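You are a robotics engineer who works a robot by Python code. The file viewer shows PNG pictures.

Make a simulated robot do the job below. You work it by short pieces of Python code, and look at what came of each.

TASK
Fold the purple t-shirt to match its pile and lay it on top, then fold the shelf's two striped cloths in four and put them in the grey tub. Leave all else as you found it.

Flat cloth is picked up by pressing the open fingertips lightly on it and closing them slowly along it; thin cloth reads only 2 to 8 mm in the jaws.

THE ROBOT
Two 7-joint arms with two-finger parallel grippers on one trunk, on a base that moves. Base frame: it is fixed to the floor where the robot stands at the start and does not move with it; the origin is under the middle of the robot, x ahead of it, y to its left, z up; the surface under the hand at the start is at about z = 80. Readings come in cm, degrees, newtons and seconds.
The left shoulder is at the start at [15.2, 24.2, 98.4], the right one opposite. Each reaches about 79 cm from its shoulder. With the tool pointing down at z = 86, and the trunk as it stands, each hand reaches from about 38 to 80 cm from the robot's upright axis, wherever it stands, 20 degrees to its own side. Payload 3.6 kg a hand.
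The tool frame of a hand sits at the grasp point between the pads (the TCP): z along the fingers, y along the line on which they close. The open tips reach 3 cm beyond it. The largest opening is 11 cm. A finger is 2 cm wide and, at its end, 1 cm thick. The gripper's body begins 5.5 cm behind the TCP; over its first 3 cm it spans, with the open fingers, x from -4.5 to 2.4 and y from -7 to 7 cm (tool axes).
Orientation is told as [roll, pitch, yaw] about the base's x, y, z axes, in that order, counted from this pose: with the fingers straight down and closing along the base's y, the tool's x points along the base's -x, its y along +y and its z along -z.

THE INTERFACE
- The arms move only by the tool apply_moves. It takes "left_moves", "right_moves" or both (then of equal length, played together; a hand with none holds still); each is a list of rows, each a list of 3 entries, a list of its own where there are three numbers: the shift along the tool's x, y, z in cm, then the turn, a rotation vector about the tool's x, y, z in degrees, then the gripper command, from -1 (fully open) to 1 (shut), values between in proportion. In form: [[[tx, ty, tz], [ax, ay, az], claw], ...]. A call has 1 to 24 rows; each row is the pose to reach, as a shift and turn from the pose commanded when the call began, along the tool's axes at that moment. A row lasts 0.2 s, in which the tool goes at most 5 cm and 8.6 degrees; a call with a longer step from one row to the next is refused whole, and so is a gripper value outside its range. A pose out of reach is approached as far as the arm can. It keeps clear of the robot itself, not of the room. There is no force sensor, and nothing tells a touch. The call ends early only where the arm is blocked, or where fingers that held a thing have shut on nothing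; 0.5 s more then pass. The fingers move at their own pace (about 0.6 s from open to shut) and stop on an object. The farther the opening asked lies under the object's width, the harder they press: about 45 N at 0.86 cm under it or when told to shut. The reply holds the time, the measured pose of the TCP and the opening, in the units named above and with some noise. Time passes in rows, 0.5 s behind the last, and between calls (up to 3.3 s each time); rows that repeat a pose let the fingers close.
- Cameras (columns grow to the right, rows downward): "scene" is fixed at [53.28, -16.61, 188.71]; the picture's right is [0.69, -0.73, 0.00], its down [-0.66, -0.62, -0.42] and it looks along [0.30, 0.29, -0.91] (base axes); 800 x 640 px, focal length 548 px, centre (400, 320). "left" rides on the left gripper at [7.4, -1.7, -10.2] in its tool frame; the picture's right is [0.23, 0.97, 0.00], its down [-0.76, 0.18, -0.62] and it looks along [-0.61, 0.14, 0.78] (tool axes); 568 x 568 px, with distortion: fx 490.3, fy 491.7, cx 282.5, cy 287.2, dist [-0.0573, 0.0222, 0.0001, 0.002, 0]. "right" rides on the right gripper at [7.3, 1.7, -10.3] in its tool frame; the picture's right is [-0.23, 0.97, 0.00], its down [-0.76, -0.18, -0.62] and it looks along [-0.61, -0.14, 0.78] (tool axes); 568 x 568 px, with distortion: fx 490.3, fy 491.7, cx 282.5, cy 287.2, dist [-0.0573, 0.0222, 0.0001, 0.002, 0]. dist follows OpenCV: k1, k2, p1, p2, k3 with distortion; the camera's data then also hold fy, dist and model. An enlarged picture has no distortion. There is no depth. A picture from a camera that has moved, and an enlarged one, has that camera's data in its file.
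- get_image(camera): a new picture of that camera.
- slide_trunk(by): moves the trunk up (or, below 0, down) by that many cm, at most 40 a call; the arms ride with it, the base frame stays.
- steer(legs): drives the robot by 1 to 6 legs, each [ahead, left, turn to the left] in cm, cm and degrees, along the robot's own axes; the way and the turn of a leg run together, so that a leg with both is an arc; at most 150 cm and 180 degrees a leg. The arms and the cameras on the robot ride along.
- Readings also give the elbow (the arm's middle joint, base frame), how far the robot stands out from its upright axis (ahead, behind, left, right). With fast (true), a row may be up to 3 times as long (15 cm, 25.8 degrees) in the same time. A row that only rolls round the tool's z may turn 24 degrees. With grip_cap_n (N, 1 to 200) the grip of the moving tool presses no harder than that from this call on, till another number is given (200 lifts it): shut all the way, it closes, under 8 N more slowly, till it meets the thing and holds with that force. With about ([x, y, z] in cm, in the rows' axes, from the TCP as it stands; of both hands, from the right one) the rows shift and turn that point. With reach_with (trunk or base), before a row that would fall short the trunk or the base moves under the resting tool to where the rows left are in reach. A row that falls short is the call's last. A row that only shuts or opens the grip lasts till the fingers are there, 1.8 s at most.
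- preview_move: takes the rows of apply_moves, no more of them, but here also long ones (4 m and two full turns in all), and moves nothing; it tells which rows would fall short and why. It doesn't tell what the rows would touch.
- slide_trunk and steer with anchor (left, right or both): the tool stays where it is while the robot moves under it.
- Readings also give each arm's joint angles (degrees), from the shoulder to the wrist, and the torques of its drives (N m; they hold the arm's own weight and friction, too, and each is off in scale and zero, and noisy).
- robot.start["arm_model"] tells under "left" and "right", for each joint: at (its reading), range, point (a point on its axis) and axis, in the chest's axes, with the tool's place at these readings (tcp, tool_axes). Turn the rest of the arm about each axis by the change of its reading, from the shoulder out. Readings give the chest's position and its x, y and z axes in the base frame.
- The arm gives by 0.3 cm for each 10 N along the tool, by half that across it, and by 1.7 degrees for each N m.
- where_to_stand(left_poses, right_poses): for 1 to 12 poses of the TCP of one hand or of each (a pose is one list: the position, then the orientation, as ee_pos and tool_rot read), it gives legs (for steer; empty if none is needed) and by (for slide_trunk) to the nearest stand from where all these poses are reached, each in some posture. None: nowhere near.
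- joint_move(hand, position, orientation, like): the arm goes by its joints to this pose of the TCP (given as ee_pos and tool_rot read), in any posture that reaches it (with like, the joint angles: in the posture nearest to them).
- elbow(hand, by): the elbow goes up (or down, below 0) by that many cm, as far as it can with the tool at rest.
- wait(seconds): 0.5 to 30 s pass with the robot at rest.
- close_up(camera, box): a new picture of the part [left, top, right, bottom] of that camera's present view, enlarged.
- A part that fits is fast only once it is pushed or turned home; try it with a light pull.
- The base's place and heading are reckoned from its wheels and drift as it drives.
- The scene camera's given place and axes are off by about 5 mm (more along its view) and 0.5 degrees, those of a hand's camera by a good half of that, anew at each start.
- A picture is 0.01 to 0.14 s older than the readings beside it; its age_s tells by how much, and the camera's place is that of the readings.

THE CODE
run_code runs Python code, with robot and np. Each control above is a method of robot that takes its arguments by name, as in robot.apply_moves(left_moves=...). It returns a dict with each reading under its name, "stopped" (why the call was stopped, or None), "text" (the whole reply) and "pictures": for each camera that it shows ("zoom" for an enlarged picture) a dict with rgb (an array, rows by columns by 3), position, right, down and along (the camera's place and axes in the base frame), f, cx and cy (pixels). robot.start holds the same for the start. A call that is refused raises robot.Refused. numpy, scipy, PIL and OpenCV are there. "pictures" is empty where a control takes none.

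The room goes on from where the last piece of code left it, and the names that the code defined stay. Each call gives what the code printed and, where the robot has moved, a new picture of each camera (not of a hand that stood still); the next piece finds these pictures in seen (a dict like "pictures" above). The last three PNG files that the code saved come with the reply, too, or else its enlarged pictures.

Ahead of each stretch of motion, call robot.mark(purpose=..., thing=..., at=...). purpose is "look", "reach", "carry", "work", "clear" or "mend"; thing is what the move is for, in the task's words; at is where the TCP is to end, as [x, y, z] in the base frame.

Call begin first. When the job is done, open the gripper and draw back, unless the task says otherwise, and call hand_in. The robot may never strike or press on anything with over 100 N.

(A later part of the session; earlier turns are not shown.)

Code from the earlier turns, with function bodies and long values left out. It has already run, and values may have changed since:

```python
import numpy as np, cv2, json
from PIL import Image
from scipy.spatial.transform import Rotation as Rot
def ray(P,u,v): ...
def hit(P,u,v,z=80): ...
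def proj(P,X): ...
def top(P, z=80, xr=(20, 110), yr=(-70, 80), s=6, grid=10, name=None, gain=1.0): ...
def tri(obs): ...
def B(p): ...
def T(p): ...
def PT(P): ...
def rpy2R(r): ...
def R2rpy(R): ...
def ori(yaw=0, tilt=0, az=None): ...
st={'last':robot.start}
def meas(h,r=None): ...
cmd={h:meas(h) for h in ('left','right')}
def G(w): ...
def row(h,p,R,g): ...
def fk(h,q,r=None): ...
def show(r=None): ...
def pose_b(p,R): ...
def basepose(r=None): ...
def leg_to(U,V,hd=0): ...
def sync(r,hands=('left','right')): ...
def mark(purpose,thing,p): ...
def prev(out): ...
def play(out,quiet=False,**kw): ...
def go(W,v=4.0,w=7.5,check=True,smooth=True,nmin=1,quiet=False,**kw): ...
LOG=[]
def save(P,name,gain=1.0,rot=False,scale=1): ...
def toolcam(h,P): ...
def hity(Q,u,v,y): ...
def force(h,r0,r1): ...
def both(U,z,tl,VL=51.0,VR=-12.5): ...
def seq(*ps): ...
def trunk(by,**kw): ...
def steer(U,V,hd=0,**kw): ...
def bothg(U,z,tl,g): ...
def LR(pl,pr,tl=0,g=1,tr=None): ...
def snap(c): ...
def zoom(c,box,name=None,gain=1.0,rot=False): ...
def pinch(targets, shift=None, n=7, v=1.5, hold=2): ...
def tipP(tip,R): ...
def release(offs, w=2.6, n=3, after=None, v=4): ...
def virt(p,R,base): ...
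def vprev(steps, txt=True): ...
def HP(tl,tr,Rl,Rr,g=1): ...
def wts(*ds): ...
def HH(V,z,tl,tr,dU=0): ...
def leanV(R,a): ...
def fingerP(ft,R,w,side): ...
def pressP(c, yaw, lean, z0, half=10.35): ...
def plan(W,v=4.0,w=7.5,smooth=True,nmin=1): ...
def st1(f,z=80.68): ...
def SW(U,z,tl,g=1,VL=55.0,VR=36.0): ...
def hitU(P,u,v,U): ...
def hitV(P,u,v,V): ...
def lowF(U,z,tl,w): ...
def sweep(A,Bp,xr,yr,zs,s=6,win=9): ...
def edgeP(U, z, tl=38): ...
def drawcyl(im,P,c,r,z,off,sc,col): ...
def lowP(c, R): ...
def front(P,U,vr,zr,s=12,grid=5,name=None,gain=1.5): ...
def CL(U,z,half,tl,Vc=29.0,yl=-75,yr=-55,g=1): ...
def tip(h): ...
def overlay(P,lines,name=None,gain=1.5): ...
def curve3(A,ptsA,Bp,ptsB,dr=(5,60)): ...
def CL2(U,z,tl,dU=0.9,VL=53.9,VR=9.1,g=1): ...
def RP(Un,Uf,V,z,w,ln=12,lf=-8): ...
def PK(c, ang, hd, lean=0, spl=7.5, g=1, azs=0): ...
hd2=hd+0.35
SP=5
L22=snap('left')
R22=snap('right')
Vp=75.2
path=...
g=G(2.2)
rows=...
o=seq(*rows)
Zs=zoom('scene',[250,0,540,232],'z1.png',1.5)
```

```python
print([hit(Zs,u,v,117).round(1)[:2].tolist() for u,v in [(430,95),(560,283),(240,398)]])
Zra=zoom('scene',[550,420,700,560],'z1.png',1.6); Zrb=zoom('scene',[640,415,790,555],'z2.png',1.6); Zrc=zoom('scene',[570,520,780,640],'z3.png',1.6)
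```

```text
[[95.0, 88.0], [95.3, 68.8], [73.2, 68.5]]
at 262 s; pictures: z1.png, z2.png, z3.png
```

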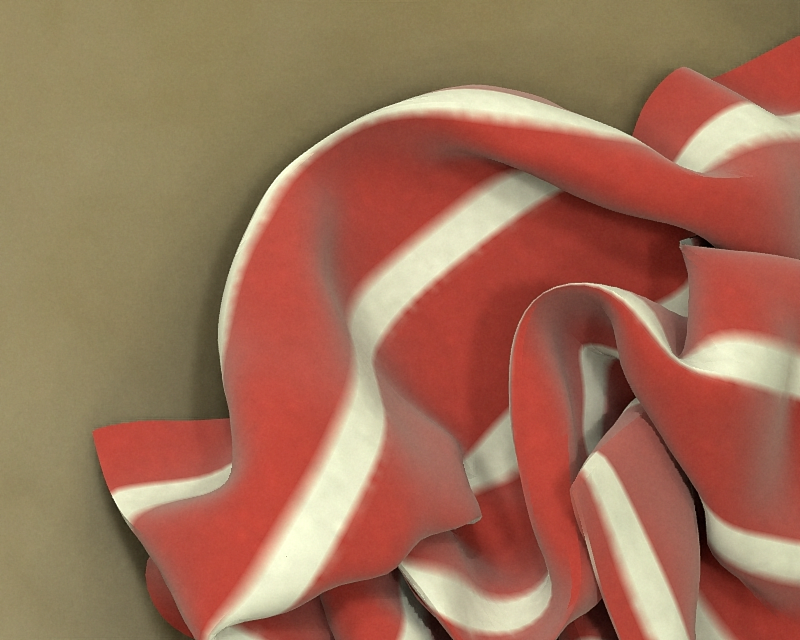

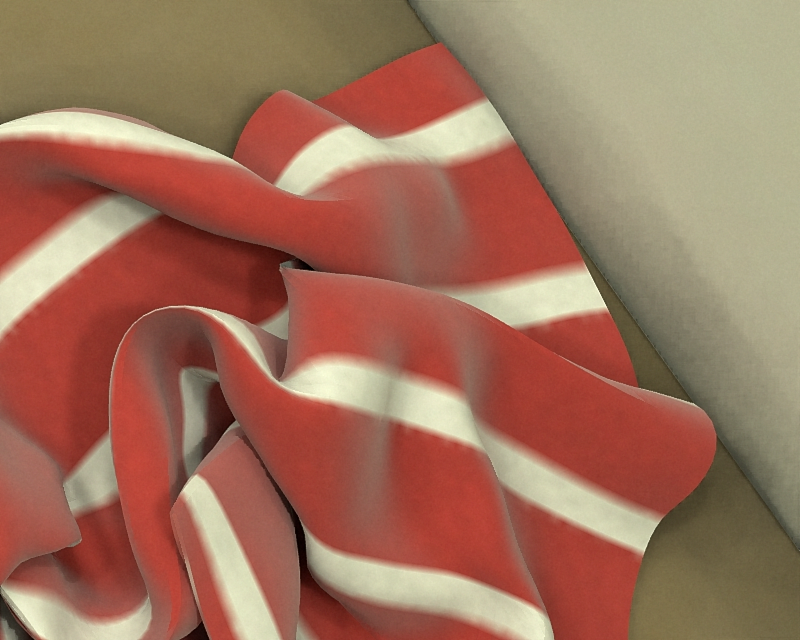

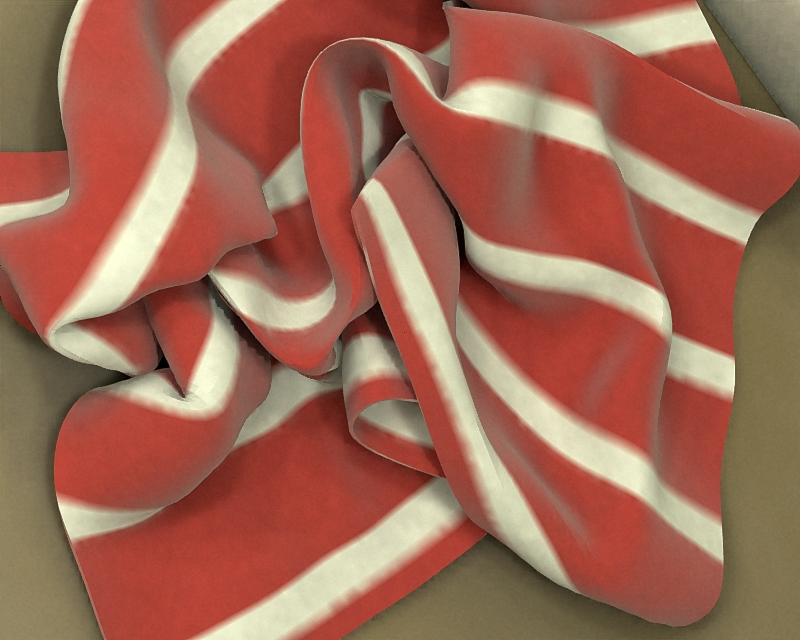

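```python
bR=(8,4.5,-10)
RE=ori(-195,28,-15); RH=ori(188,30,8)
hovR=HP([74.5,1.5,126],[73,-13,126],RE,RH,G(3.2))
vprev([(bR,HP([66,3,129],[66,-14,129],ori(-140,28,-15),ori(140,30,8),G(3.2))),(bR,hovR),(bR,HP([77.5,1.2,116.5],[75,-12,116.5],RE,RH,G(3.2)))])
d=HP([70,3,128],[70,-14,128],RE,RH,G(3.2))
W={h:[(*virt(d[h][0],d[h][1],bR),G(3.2))] for h in d}
print({h:W[h][0][0].round(1) for h in W})
```

```text
every row is in reach
{'left': array([ 71.8,  80.9, 130.6]), 'right': array([ 76.1,  63.9, 130.6])}
at 262 s; pictures: scene
```

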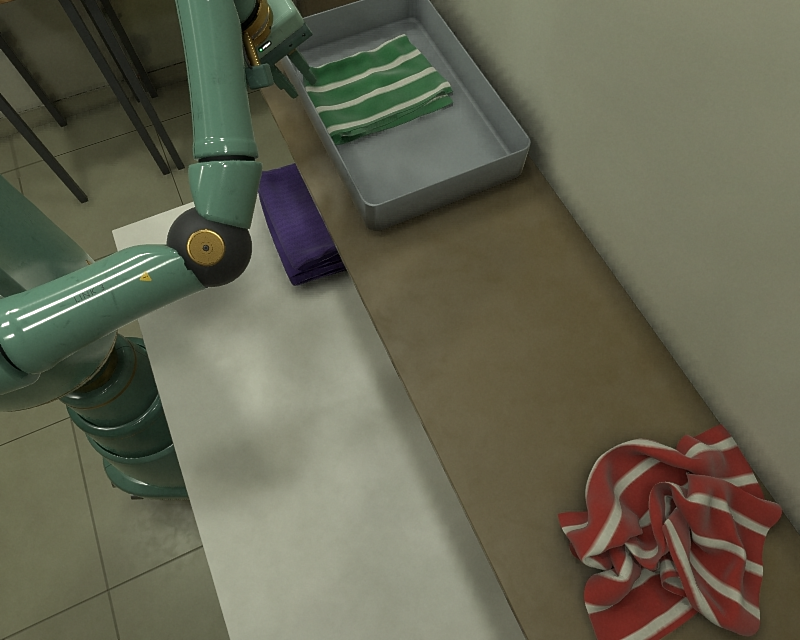

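```python
mark('reach','red striped cloth',[76,1.5,119])
r=go(W,w=13,fast=True,quiet=True)
def legs_via(pts):
    u,v,h=basepose(); out=[]
    for U,V,hd_ in pts:
        th=np.radians(hd_-h); d=Rot.from_euler('z',-np.radians(h)-th/2).apply([U-u,V-v,0]); k=1 if abs(th)<1e-6 else (th/2)/np.sin(th/2)
        out.append([round(float(d[0]*k),2),round(float(d[1]*k),2),round(float(hd_-h),2)]); u,v,h=U,V,hd_
    return out
r=robot.steer(legs=legs_via([(8,55,2),bR])); sync(r); show(); print(basepose())
r=go(seq(hovR),quiet=True)
L23=snap('left'); R23=snap('right')
```

```text
preview 9 rows: every row is in reach
t 269.8 stopped None base [9.42, 1.02, -31.7] trunk [-44.5, 31.8] chest [  9.9   4.2 133.2]
left [ 68.76   3.37 130.61] rpy [1.000e-01 2.810e+01 1.652e+02] w 3.12 elb [ 46.8  29.5 137.6] err [0. 0. 0.]
   q [99.6, 18.0, -73.2, 74.2, 105.8, -111.8, -95.4] tq [16.3, -0.11, 7.16, 0.06, -0.29, 0.06, 0.03]
right [ 68.56 -14.19 130.52] rpy [   0.    30.1 -172. ] w 3.06 elb [ 38.2 -26.4 130.1] err [0. 0. 0.]
   q [83.1, 5.5, -38.2, 66.5, 85.9, -126.7, -115.5] tq [18.38, -1.43, 3.87, 3.27, -0.18, -0.01, 0.05]
(np.float64(8.351973184734907), np.float64(4.474521641636015), np.float64(-9.7))
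preview 2 rows: every row is in reach
at 271 s; pictures: scene, right, left
```

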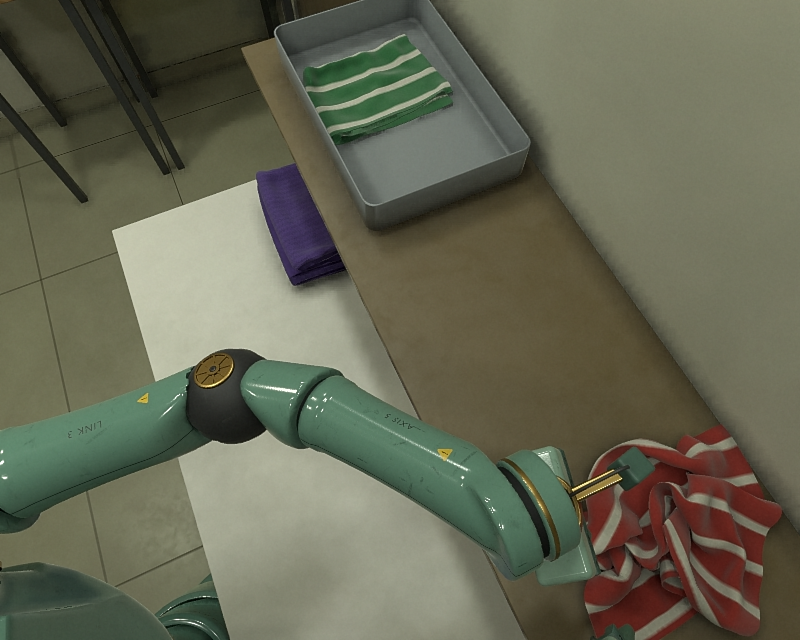

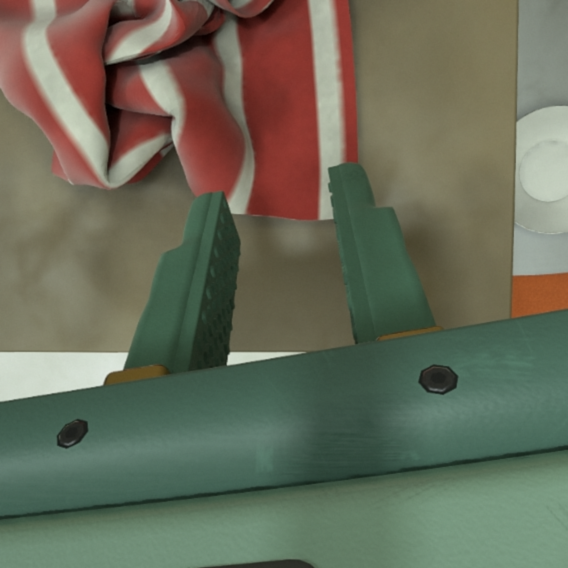

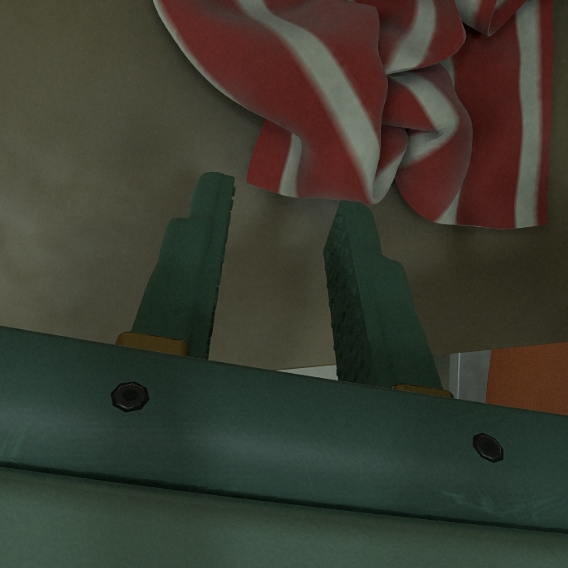

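```python
S23=snap('scene')
print('E',hit(L23,247,181,116.15).round(2),hit(Zra,93,430,116.15).round(2),tri([(L23,247,181),(Zra,93,430)]))
print('E stripe at side edge',hit(L23,288,195,116.3).round(2),'mound peak',tri([(L23,372,203),(R23,110,188)]), 'side',tri([(L23,330,199),(R23,72,184)]))
print('H left cam',hit(L23,546,226,116.15).round(2),'stripe',hit(L23,525,228,116.15).round(2),'right cam stripe',hit(R23,328,220,116.15).round(2),'edge',hit(R23,358,160,116.15).round(2),hit(R23,352,20,116.15).round(2))
a=top(L23,z=116.2,xr=(68,88),yr=(-18,8),s=24,grid=2,gain=2.2); b=top(R23,z=116.2,xr=(68,88),yr=(-18,8),s=24,grid=2,gain=1.2)
Image.fromarray(np.hstack([a,b])).save('t1.png')
```

```text
E [ 75.74   2.13 116.15] [ 76.32   2.24 116.15] (array([ 75.70103374,   2.26267903, 118.312555  ]), [0.04832791530621731, 0.04832791530621869])
E stripe at side edge [7.491e+01 1.000e-01 1.163e+02] mound peak (array([ 74.40045777,  -3.82375145, 117.90519478]), [0.08209732319530626, 0.08209732319535411]) side (array([ 74.73105133,  -1.76837662, 117.82219771]), [0.10215119203920625, 0.10215119203922823])
H left cam [ 72.42 -14.28 116.15] stripe [ 72.39 -13.02 116.15] right cam stripe [ 72.23 -14.46 116.15] edge [ 75.09 -16.08 116.15] [ 81.7  -16.06 116.15]
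at 271 s; pictures: t1.png
```

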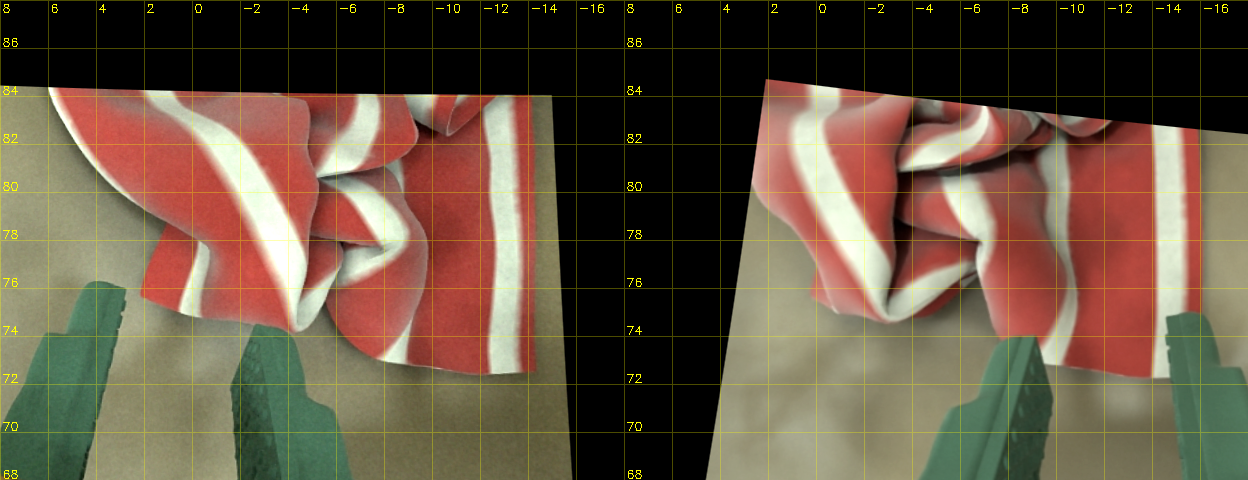

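```python
RE=ori(-198,28,-18); RH=ori(184,30,4)
pE=lowP([76.1,0.83,115.9],RE); pH=lowP([73.0,-14.6,115.9],RH)
r0=go({'left':[(pE+[0,0,2.5],RE,G(2.9))],'right':[(pH+[0,0,2.5],RH,G(3.4))]},quiet=True)
r=pinch({'left':(pE,RE),'right':(pH,RH)},shift={'left':[-0.25,-0.8,0],'right':[-0.05,0.9,0]},n=7)
```

```text
preview 2 rows: every row is in reach
preview 13 rows: every row is in reach
t 274.3 stopped None base [9.42, 1.02, -31.7] trunk [-44.5, 31.8] chest [  9.8   4.2 133.2]
left [ 75.25   0.3  119.4 ] rpy [ -0.2  28.5 162.2] w 0.35 elb [ 46.9  23.7 131.6] err [-0.06  0.09  0.41]
   q [88.4, 7.5, -72.5, 51.9, 87.1, -91.9, -117.9] tq [13.38, -1.76, 4.33, 1.15, 0.41, 0.15, -0.01]
right [ 72.17 -13.74 119.11] rpy [ 1.00e-01  3.01e+01 -1.76e+02] w 0.2 elb [ 37.7 -25.  125.4] err [-0.1   0.    0.14]
   q [74.8, 3.4, -43.3, 58.2, 68.3, -104.6, -125.8] tq [18.09, -2.51, 3.52, 3.82, 0.07, -0.02, 0.05]
at 274 s; pictures: scene, right, left
```

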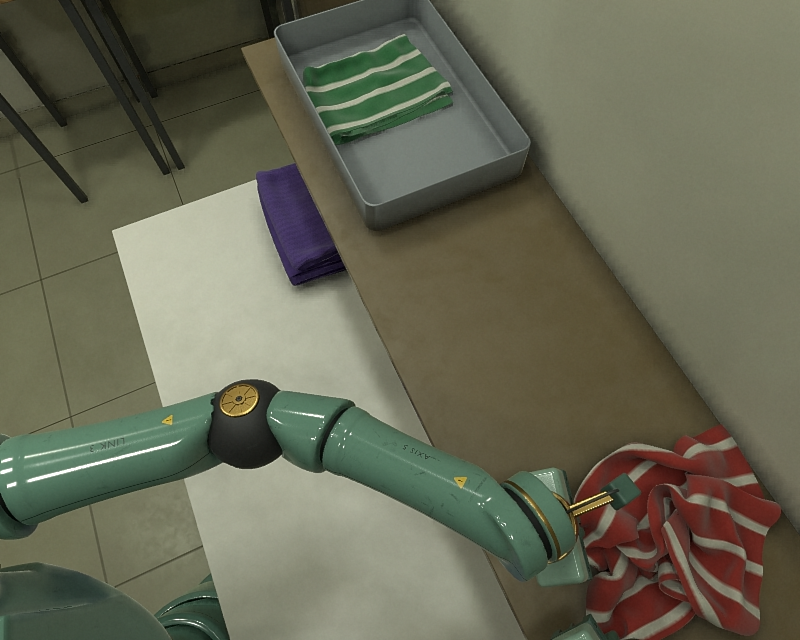

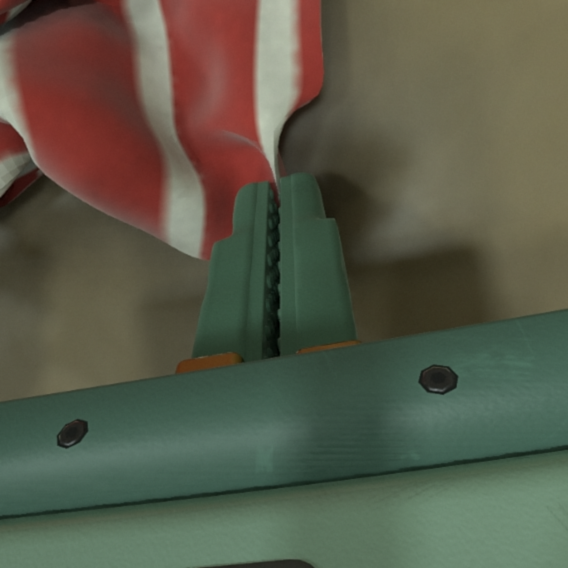

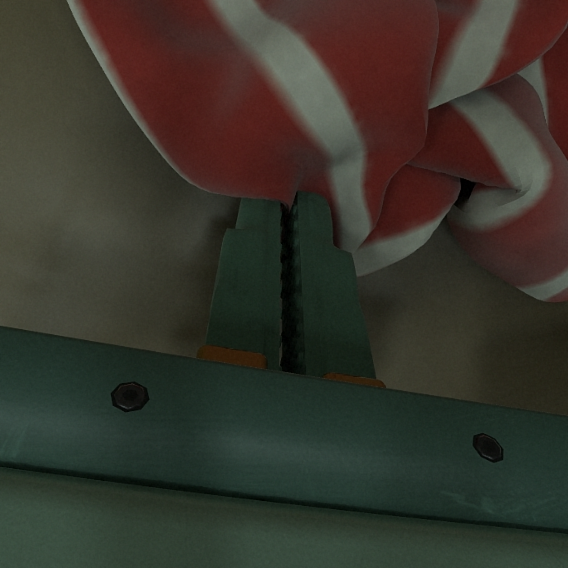

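```python
show()
```

```text
t 274.3 stopped None base [9.42, 1.02, -31.7] trunk [-44.5, 31.8] chest [  9.8   4.2 133.2]
left [ 75.25   0.3  119.4 ] rpy [ -0.2  28.5 162.2] w 0.35 elb [ 46.9  23.7 131.6] err [-0.06  0.09  0.41]
   q [88.4, 7.5, -72.5, 51.9, 87.1, -91.9, -117.9] tq [13.38, -1.76, 4.33, 1.15, 0.41, 0.15, -0.01]
right [ 72.17 -13.74 119.11] rpy [ 1.00e-01  3.01e+01 -1.76e+02] w 0.2 elb [ 37.7 -25.  125.4] err [-0.1   0.    0.14]
   q [74.8, 3.4, -43.3, 58.2, 68.3, -104.6, -125.8] tq [18.09, -2.51, 3.52, 3.82, 0.07, -0.02, 0.05]
at 274 s; pictures: none, as the robot has not moved
```

```python
S=snap('scene'); L=snap('left'); Rr_=snap('right')
save(S,'s.png',1.3); save(L,'l.png',1.3); save(Rr_,'r.png',1.3)
print(tip('left'),tip('right'))
```

```text
[ 76.61302134  -0.12781489 116.76356472] [ 73.67522719 -13.64419699 116.51454969]
at 274 s; pictures: s.png, l.png, r.png
```

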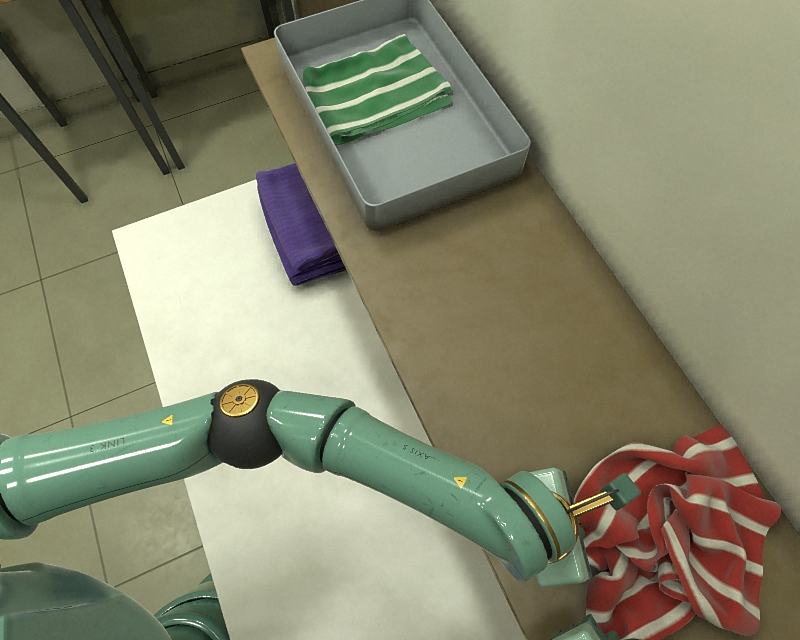

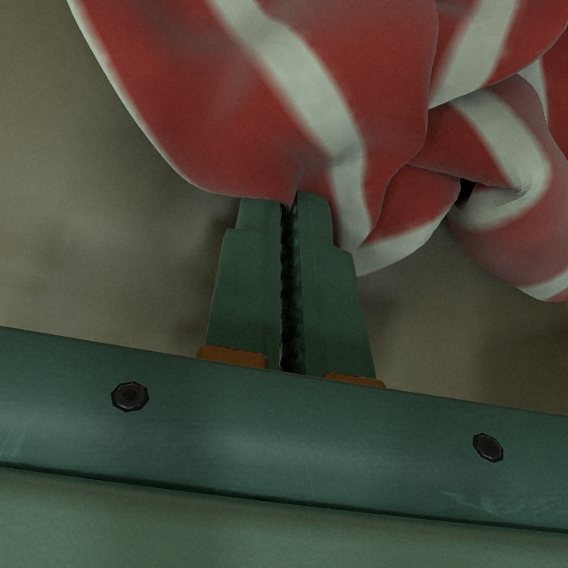

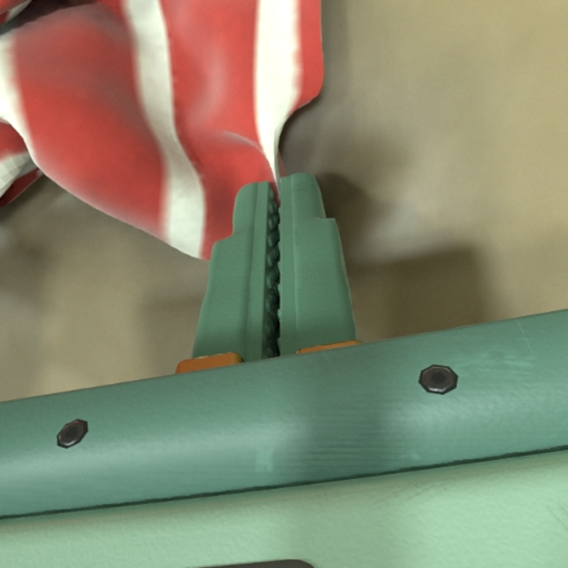

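```python
Rl0=cmd['left'][1]; Rr0=cmd['right'][1]
W=seq(HP([75.8,0.2,122],[73.2,-14.0,122],Rl0,Rr0),
      HP([71,2.0,131],[69,-16,131],ori(-192,34,-12),ori(182,35,2)),
      HP([64,4.0,138],[62,-18,138],ori(-186,40,-6),ori(180,40,0)))
o=plan(W,v=3.0,w=6)
if prev(o):
    mark('carry','red striped cloth',o['left'][-1][0])
    play(o)
```

```text
preview 9 rows: every row is in reach
t 277.2 stopped None base [9.42, 1.02, -31.7] trunk [-44.5, 31.8] chest [  9.9   4.2 133.3]
left [ 61.98   4.11 140.4 ] rpy [ -0.3  40.  174. ] w 0.35 elb [ 44.7  31.9 144.5] err [-0.1  -0.09  0.1 ]
   q [113.7, 21.9, -77.0, 91.5, 113.3, -121.7, -68.7] tq [13.7, -0.06, 7.29, -2.03, -0.58, -0.19, 0.03]
right [ 60.03 -18.02 140.35] rpy [   0.    39.9 -179.9] w 0.2 elb [ 35.6 -34.2 134.2] err [-0.04 -0.02  0.05]
   q [90.7, 21.0, -43.2, 92.8, 108.7, -141.7, -84.5] tq [16.55, -0.52, 4.79, 0.81, -0.34, -0.26, 0.07]
at 278 s; pictures: scene, right, left
```

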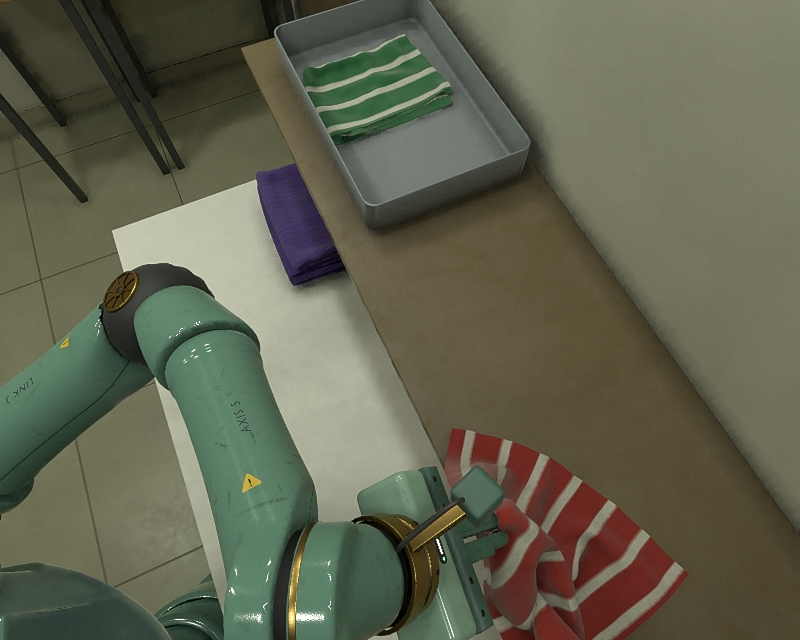

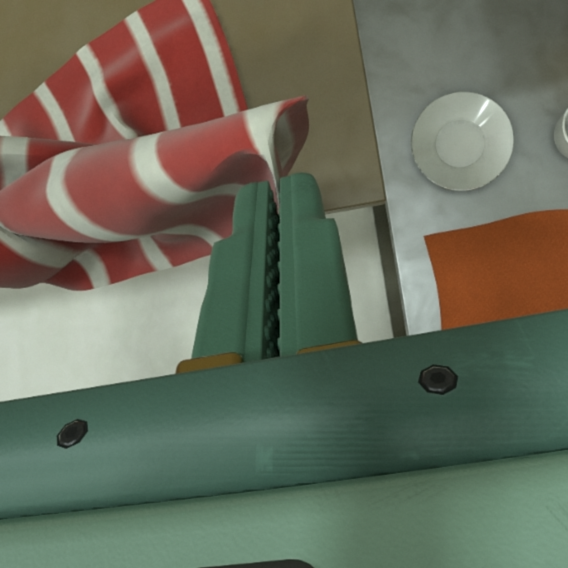

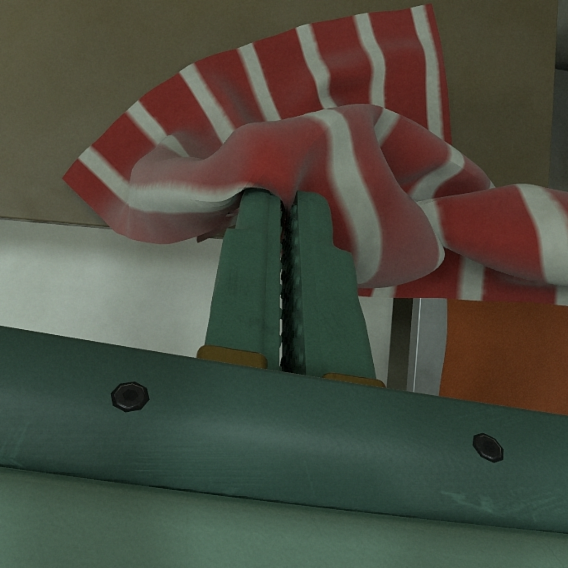

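```python
S1=snap('scene'); L1=snap('left'); R1=snap('right')
Z1=zoom('left',[100,60,568,340],'a.png',1.8)
Z2=zoom('right',[0,40,340,320],'b.png',1.1)
Z3=zoom('scene',[420,410,700,640],'c.png',1.5)
```

```text
at 278 s; pictures: a.png, b.png, c.png
```

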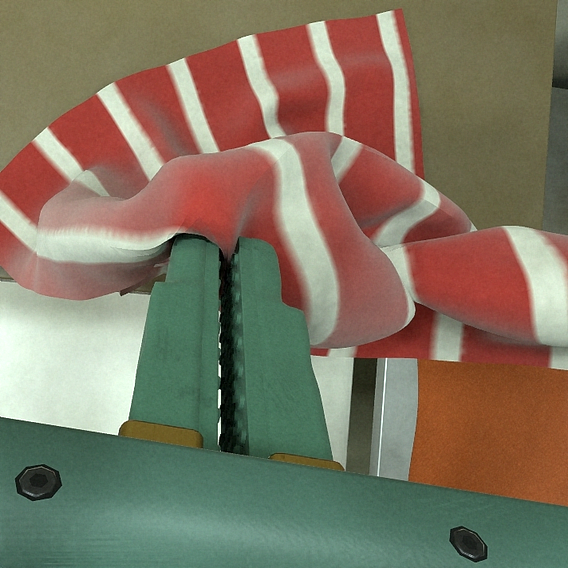

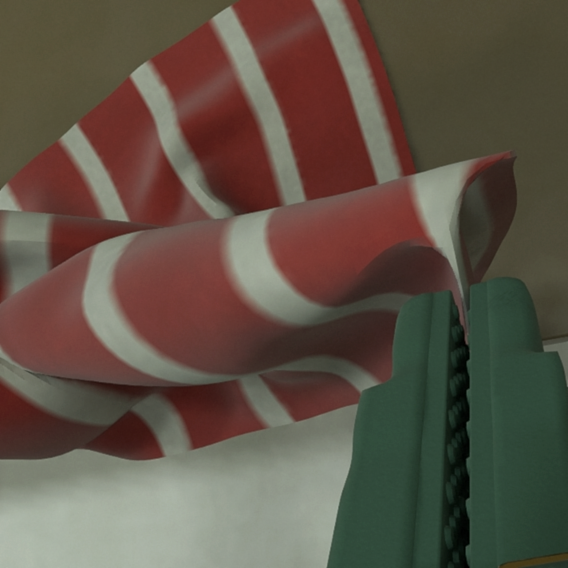

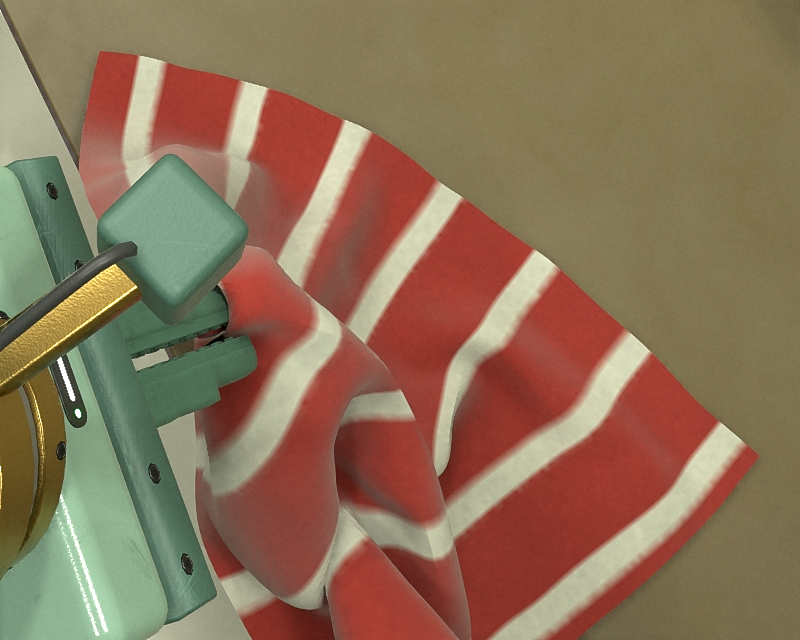

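```python
mark('carry','red striped cloth',[35,42,140])
r=steer(-18,31,0)
print(tip('left'),tip('right'))
```

```text
leg [-28.53, 24.23, 9.7] base [-18.17  30.89  -0.2 ]
t 281.8 stopped None base [-5.27, 35.45, -22.2] trunk [-44.6, 31.7] chest [-16.   31.  133.3]
left [ 35.38  39.27 140.4 ] rpy [  -0.3   39.9 -176.7] w 0.33 elb [ 14.   63.9 144.5] err [0. 0. 0.]
   q [113.7, 21.9, -77.0, 91.5, 113.3, -121.7, -68.7] tq [13.94, 0.43, 7.24, -2.08, -0.54, -0.23, 0.06]
right [ 37.06  17.09 140.32] rpy [   0.    39.9 -170.7] w 0.2 elb [ 15.6  -2.8 134.2] err [0. 0. 0.]
   q [90.7, 21.0, -43.2, 92.8, 108.7, -141.7, -84.4] tq [16.01, -1.12, 5.0, 0.78, -0.37, -0.17, -0.02]
[ 37.30411549  39.40133699 138.09853609] [ 38.9568397   17.39722724 138.01850454]
at 282 s; pictures: scene, right, left
```

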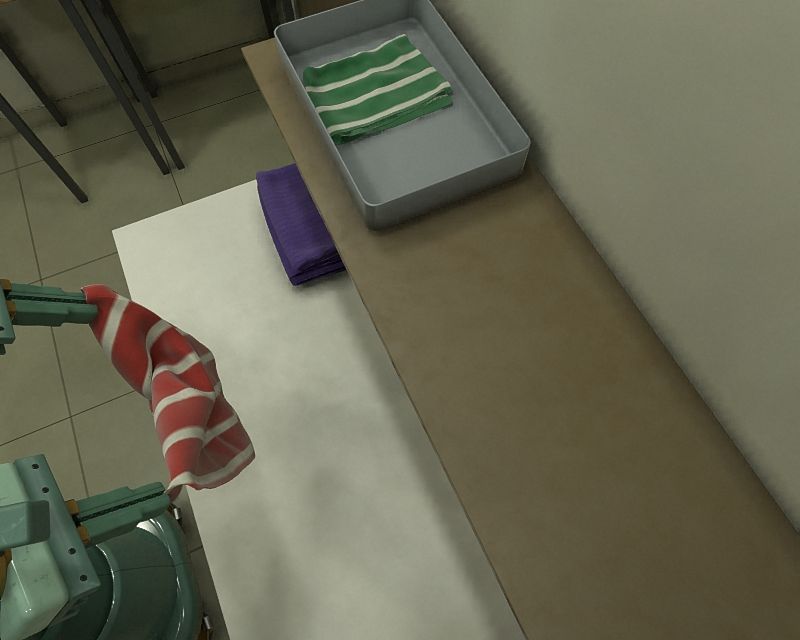

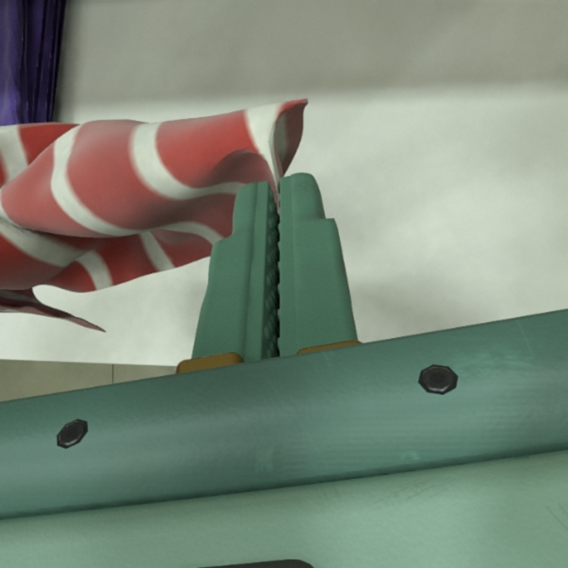

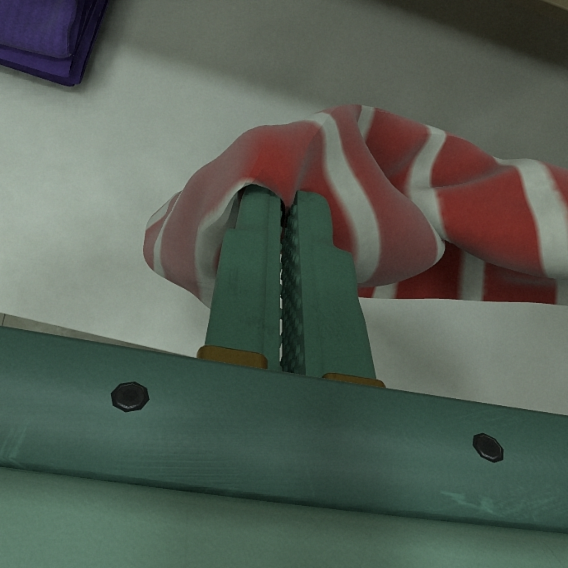

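```python
S2=snap('scene'); L2=snap('left'); R2=snap('right')
Z1=zoom('scene',[40,260,320,520],'a.png',1.5)
Z2=zoom('scene',[60,270,200,382],'b.png',1.6)
Z3=zoom('left',[130,80,460,340],'c.png',1.9)
```

```text
at 285 s; pictures: a.png, b.png, c.png
```

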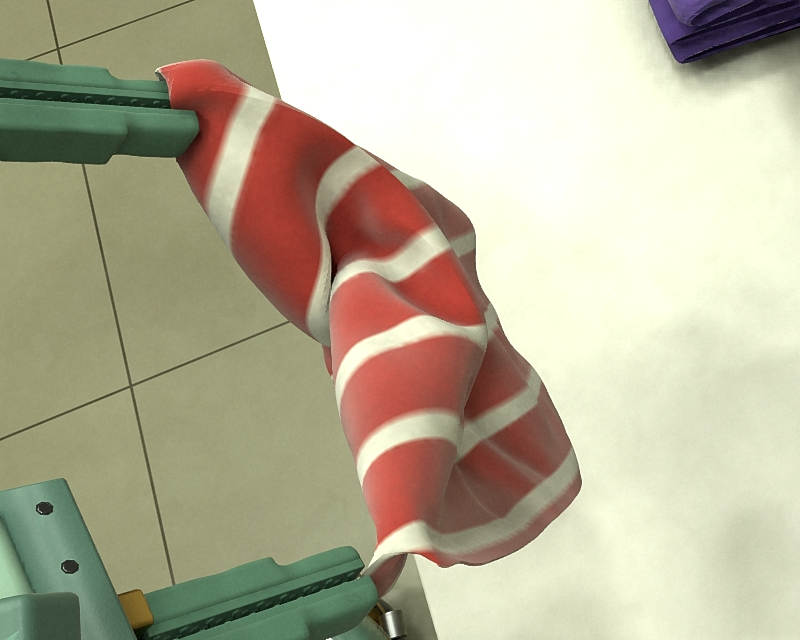

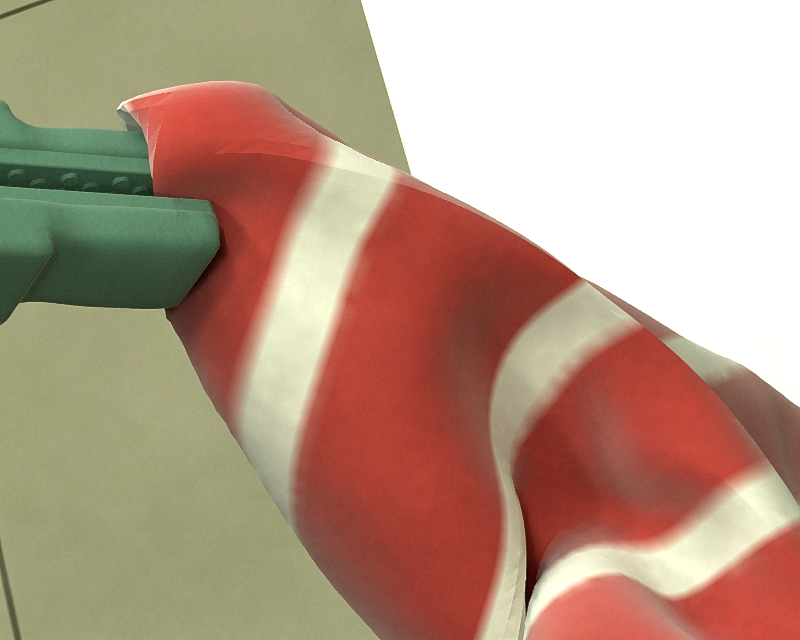

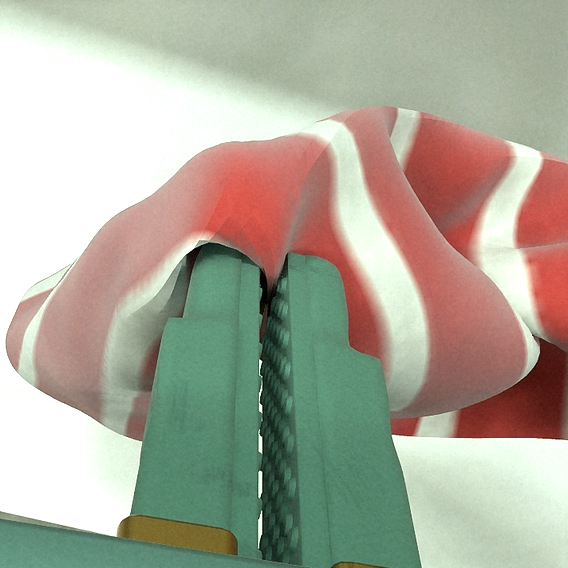

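```python
ZR=zoom('right',[0,70,330,400],'a.png',1.2)
ZL=zoom('left',[300,70,568,338],'b.png',2.0)
print([ (i,c) for i,(c,P) in enumerate(LOG)][-30:])
print(S2['position'],L2['position'],R2['position'])
```

```text
[(43, 'left'), (44, 'right'), (45, 'scene'), (46, 'left'), (47, 'right'), (48, 'scene'), (49, 'left'), (50, 'right'), (51, 'left'), (52, 'left'), (53, 'scene'), (54, 'left'), (55, 'right'), (56, 'left'), (57, 'right'), (58, 'scene'), (59, 'left'), (60, 'right'), (61, 'left'), (62, 'right'), (63, 'scene'), (64, 'scene'), (65, 'left'), (66, 'right'), (67, 'scene'), (68, 'left'), (69, 'right'), (70, 'scene'), (71, 'left'), (72, 'right')]
[ 55.62257129   4.55851547 188.71      ] [ 34.39060953  41.04111634 153.40509511] [ 36.2475509   14.95217668 153.07150146]
at 285 s; pictures: a.png, b.png
```

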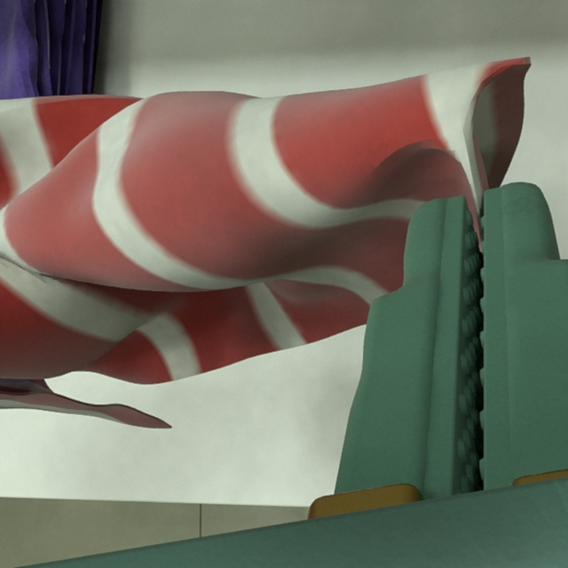

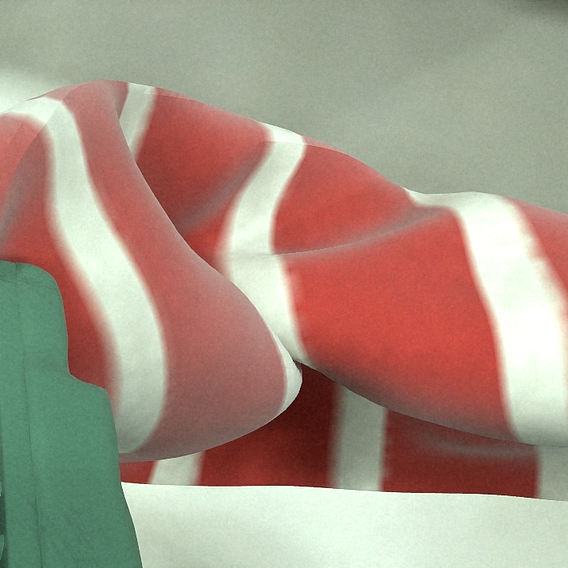

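```python
for uv in [(190,482),(225,478),(255,455),(240,425),(215,365),(90,287)]:
    print(uv,[hitU(S2,*uv,U).round(1).tolist() for U in (36,40,43)])
print('R tip corner',[hit(R2,103,330,z).round(1).tolist() for z in (125,115,105,95)])
for p in ([39,34,96],[39,17.4,93],[39,45,108]):
    print(p,[proj(P,np.array([p],float)).round(0).tolist() for P in (S2,L2,R2)])
print(curve3(L2,[(385,298),(470,300),(563,302)],R2,[(35,287),(85,292),(103,289),(170,271),(215,257)]))
for h in('left','right'):
    tcp,Rt,pts,axs=fk(h,st['last'][h+'_joint angles'],st['last']); print(h,np.round(pts,1))
Z=zoom('scene',[150,400,280,504],'a.png',1.5)
```

```text
(190, 482) [[36.0, 24.7, 118.1], [40.0, 20.6, 132.5], [43.0, 17.5, 143.3]]
(225, 478) [[36.0, 28.3, 99.4], [40.0, 23.4, 117.6], [43.0, 19.8, 131.3]]
(255, 455) [[36.0, 39.4, 65.0], [40.0, 32.3, 90.2], [43.0, 27.0, 109.1]]
(240, 425) [[36.0, 45.3, 70.9], [40.0, 37.0, 94.9], [43.0, 30.8, 112.9]]
(215, 365) [[36.0, 58.3, 76.3], [40.0, 47.4, 99.3], [43.0, 39.1, 116.4]]
(90, 287) [[36.0, 45.5, 134.2], [40.0, 37.1, 145.3], [43.0, 30.9, 153.7]]
R tip corner [[34.1, 30.3, 125.0], [33.4, 35.8, 115.0], [32.6, 41.3, 105.0], [31.9, 46.8, 95.0]]
[39, 34, 96] [[[238.0, 442.0]], [[279.0, 269.0]], [[195.0, 271.0]]]
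[39, 17.4, 93] [[[274.0, 539.0]], [[400.0, 301.0]], [[334.0, 269.0]]]
[39, 45, 108] [[[196.0, 361.0]], [[181.0, 233.0]], [[54.0, 269.0]]]
[[[36.5, 31.1, 125.6]], [[36.8, 29.6, 132.5], [37.6, 25.8, 125.6]], []]
left [[-14.   48.3 133.2]
 [-13.9  55.1 133.2]
 [ -5.8  58.5 136.3]
 [ 14.   63.9 144.5]
 [ 18.6  56.5 148.6]
 [ 23.1  38.5 155. ]
 [ 26.7  38.8 150.8]]
right [[-14.2  13.6 133.2]
 [-14.3   6.8 133.2]
 [ -5.6   3.4 132.9]
 [ 15.6  -2.8 134.2]
 [ 20.4   2.3 140.9]
 [ 25.   15.1 155. ]
 [ 28.4  15.7 150.7]]
at 285 s; pictures: a.png
```

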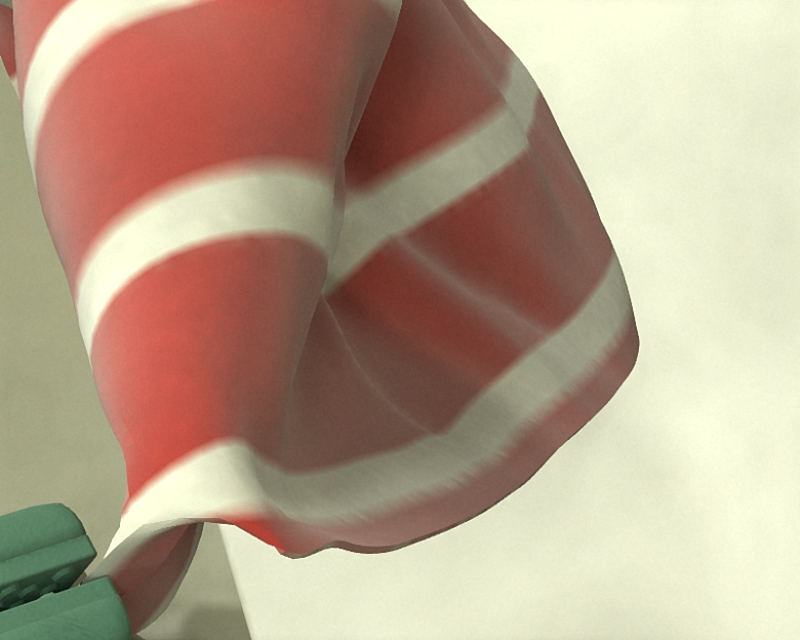

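```python
def up(d,dz): return {h:(np.array(x[0])+[0,0,dz],x[1],x[2]) for h,x in d.items()}
def pv(*ds,dz=0):
    o={h:[up(d,dz)[h] for d in ds] for h in ds[0]}
    r=robot.preview_move(**{h+'_moves':[row(h,*x) for x in o[h]] for h in o}); print(r['text'][:400]); return r['text'].startswith('every row')
A=HP([34,46,125.5],[29,24.5,125.5],ori(-185,38,-5),ori(182,38,2))
Bm=HP([47,41,112],[42,19.5,112],ori(-188,40,-8),ori(178,40,-2))
C=HP([61,36,99],[56,14.5,100],ori(-190,42,-10),ori(176,42,-4))
for dz in (13,):
    pv(A,Bm,C,dz=dz)
    Rg=ori(-140,25,20)
    pv({'left':C['left']},{'left':(tipP([45,42,100],Rg),Rg,0)},{'left':(tipP([35,38,80],Rg),Rg,0)},dz=dz)
    pv(C,CL2(40,118,30),CL2(20,118,25),CL2(20,99,25),CL2(55,96,40),CL2(30,81.6,25),RP(32,45,30,79.85,5.5,15,0),dz=dz)
```

```text
left hand would fall short: row 3 (row 3: the arm is stretched; short by 3.1 cm and 0.0 degrees; the last pose is in reach with the trunk moved by -15.0 cm; with reach_with the robot looks for a place from which the rows are in reach)
left hand would fall short: row 1, 2 (row 1: the arm is stretched; short by 3.4 cm and 1.0 degrees; another posture of the arm reaches the last pose; with reach_with the robot looks for a place from which the rows are in reach)
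left hand would fall short: row 1, 2, 7 (row 1: the arm is stretched; short by 3.4 cm and 1.0 degrees; the last pose is in reach with the trunk moved by -20.0 cm; with reach_with the robot looks for a place from which the rows are in reach)
right hand would fall short: row 2, 3, 5, 6, 7 (row 2: joint 7 at its end (1 is at the shoulder); short by 10.5 cm and 51.0 degrees; another posture of the arm
at 285 s; pictures: scene
```

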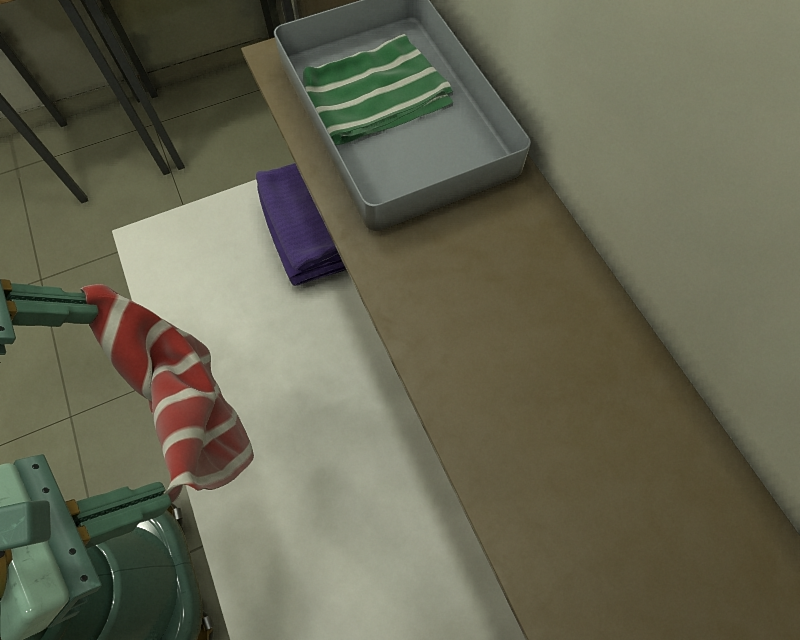

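```python
print([j['range'] for j in robot.start['arm_model']['right']['joints']] if 'joints' in robot.start['arm_model']['right'] else robot.start['arm_model']['right'])
A=HP([20,44,128],[19,21.5,129],ori(-180,22,0),ori(186,22,3))
A2=HP([20,44,103],[19,21.5,104],ori(-180,22,0),ori(186,22,3))
Bm=HP([40,42,102],[37,19.5,104],ori(-184,32,-4),ori(184,32,0))
C=HP([61,38,100],[58,15.5,103],ori(-188,42,-8),ori(182,42,-2))
def CL3(U,z,tl,yl=-100,yr=230,VL=53.4,VR=8.6,g=1): return HP([U,VL,z],[U,VR,z],ori(yl,tl,0),ori(yr,tl,0),g)
pv(A)
dz=25
pv(A2,Bm,C,dz=dz)
Rg=ori(-140,25,20)
pv({'left':A2['left']},{'left':C['left']},{'left':(tipP([45,42,100],Rg),Rg,0)},{'left':(tipP([35,38,80],Rg),Rg,0)},dz=dz)
for yr in (240,230,220):
    pv(A2,C,CL3(40,118,30,yr=yr),CL3(20,118,25,yr=yr),CL3(20,99,25,yr=yr),CL3(55,96,40,yr=yr),CL3(30,81.6,25,yr=yr),dz=dz)
```

```text
{'at': [131.19, 61.82, -86.42, 115.33, 155.4, -132.04, 104.67], 'range': [[-66.0, 170.0], [-23.0, 147.0], [-147.0, 147.0], [2.0, 144.0], [-164.0, 164.0], [-164.0, 164.0], [-172.0, 172.0]], 'point': [[1.92, -17.36, 0.01], [1.92, -24.17, 0.01], [5.25, -32.42, 2.92], [14.81, -50.29, 11.55], [20.29, -44.62, 17.14], [28.3, -28.89, 25.63], [30.37, -28.93, 20.53]], 'axis': [[0.0, -1.0, 0.0001], [0.659, -0.0001, -0.7521], [0.3552, -0.8814, 0.3113], [-0.6991, -0.0294, 0.7144], [0.4088, 0.8032, 0.4332], [0.9664, 0.2105, -0.1477], [0.3774, -0.0063, -0.926]], 'slides': [False, False, False, False, False, False, False], 'tcp': [35.47, -29.01, 8.03], 'tool_axes': [[-0.926, 0.0067, -0.3774], [0.0086, 1.0, -0.0033], [0.3774, -0.0063, -0.926]]}
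every row is in reach
left hand would fall short: row 3 (row 3: the arm is stretched; short by 2.8 cm and 1.0 degrees; no clear posture reaches the last pose from here; it does with the base 10.0 cm ahead and 0.0 to the left; with reach_with the robot looks for a place from which the rows are in reach)
left hand would fall short: row 2, 3 (row 2: the arm is stretched; short by 2.9 cm and 1.0 degrees; another posture of the arm reaches the last pose; with reach_with the robot looks for a place from which the rows are in reach)
left hand would fall short: row 2, 3 (row 2: the arm is stretched; short by 2.9 cm and 1.0 degrees; another posture of the arm reaches the last pose; with reach_with the robot looks for a place from which the rows are in reach)
right hand would fall short: row 6 (row 6: joint 7 at its end (1 is at the shoulder); short by 3.9 cm and 1.0 degrees; another posture of the arm reaches the last pose; wit
left hand would fall short: row 2, 3 (row 2: the arm is stretched; short by 2.9 cm and 1.0 degrees; another posture of the arm reaches the last pose; with reach_with the robot looks for a place from which the rows are in reach)
left hand would fall short: row 2, 3 (row 2: the arm is stretched; short by 2.9 cm and 1.0 degrees; another posture of the arm reaches the last pose; with reach_with the robot looks for a place from which the rows are in reach)
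at 285 s; pictures: scene
```

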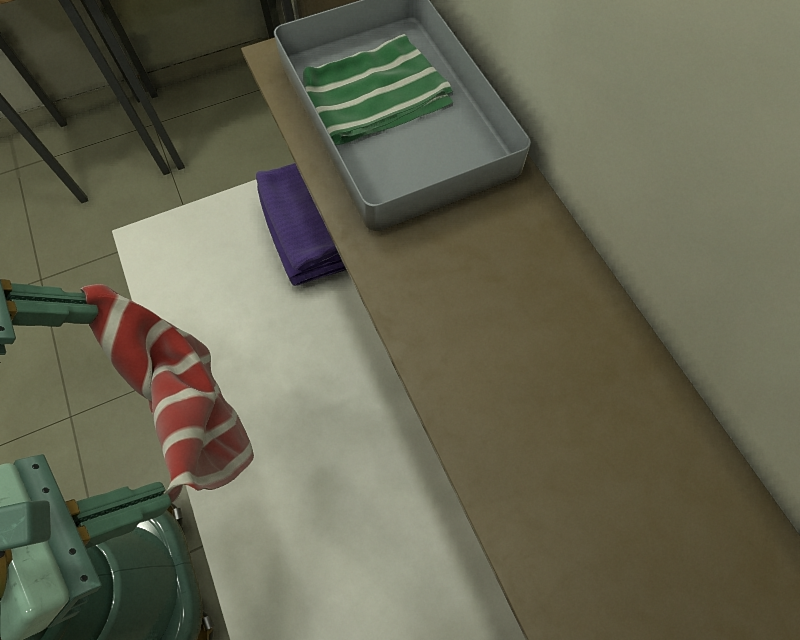

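```python
A=HP([20,44,128],[19.5,21.5,129],ori(-180,22,0),ori(186,22,3))
Bm=HP([38,41.5,101],[37,19,104],ori(-184,34,-4),ori(184,34,0))
C=HP([57,38.5,99],[57,15.5,102],ori(-186,48,-6),ori(184,48,2))
ok=pv(up(A,-25),Bm,C,dz=25)
if ok:
    mark('mend','red striped cloth',C['right'][0])
    go(seq(HP([27,42.5,134],[27.5,20,134.5],ori(-179,30,1),ori(187,30,6)),A),v=3.5,quiet=True)
    trunk(-25)
    go(seq(Bm,C),v=3.0)
```

```text
every row is in reach
preview 7 rows: every row is in reach
t 292.0 stopped None base [-5.27, 35.45, -22.2] trunk [-19.6, 56.7] chest [ -8.7  30.9 108.5]
left [ 18.98  44.08 105.79] rpy [  0.   21.7 179.9] w 0.33 elb [ 14.4  72.9 122.8] err [0. 0. 0.]
   q [139.3, 40.4, -84.7, 139.1, 143.1, -111.6, -44.0] tq [8.15, -1.52, 5.24, -4.29, -0.41, -0.21, 0.03]
right [ 18.32  21.49 106.91] rpy [   1.3   21.6 -173.5] w 0.2 elb [ 15.8  -7.4 124.2] err [0. 0. 0.]
   q [139.2, 31.9, -82.2, 134.7, 144.0, -111.4, -46.3] tq [9.34, -1.46, 4.36, -3.54, -0.46, -0.39, 0.02]
preview 13 rows: every row is in reach
t 296.5 stopped None base [-5.27, 35.45, -22.2] trunk [-19.6, 56.7] chest [ -8.6  30.9 108.4]
left [ 54.82  38.87 101.12] rpy [1.00e-01 4.84e+01 1.74e+02] w 0.33 elb [ 23.7  63.2 108.3] err [0.04 0.13 0.11]
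   q [104.1, 20.6, -78.1, 79.8, 73.2, -85.5, -99.5] tq [16.88, 0.08, 7.77, 0.45, -0.53, 0.13, 0.03]
right [ 54.9   15.37 104.03] rpy [   2.1   48.4 -175.2] w 0.2 elb [ 21.8  -5.6 108.8] err [ 0.13 -0.06  0.02]
   q [104.8, 28.1, -73.8, 82.3, 76.6, -89.0, -104.4] tq [18.09, -0.65, 6.85, 0.77, -0.6, -0.1, 0.07]
at 297 s; pictures: scene, right, left
```

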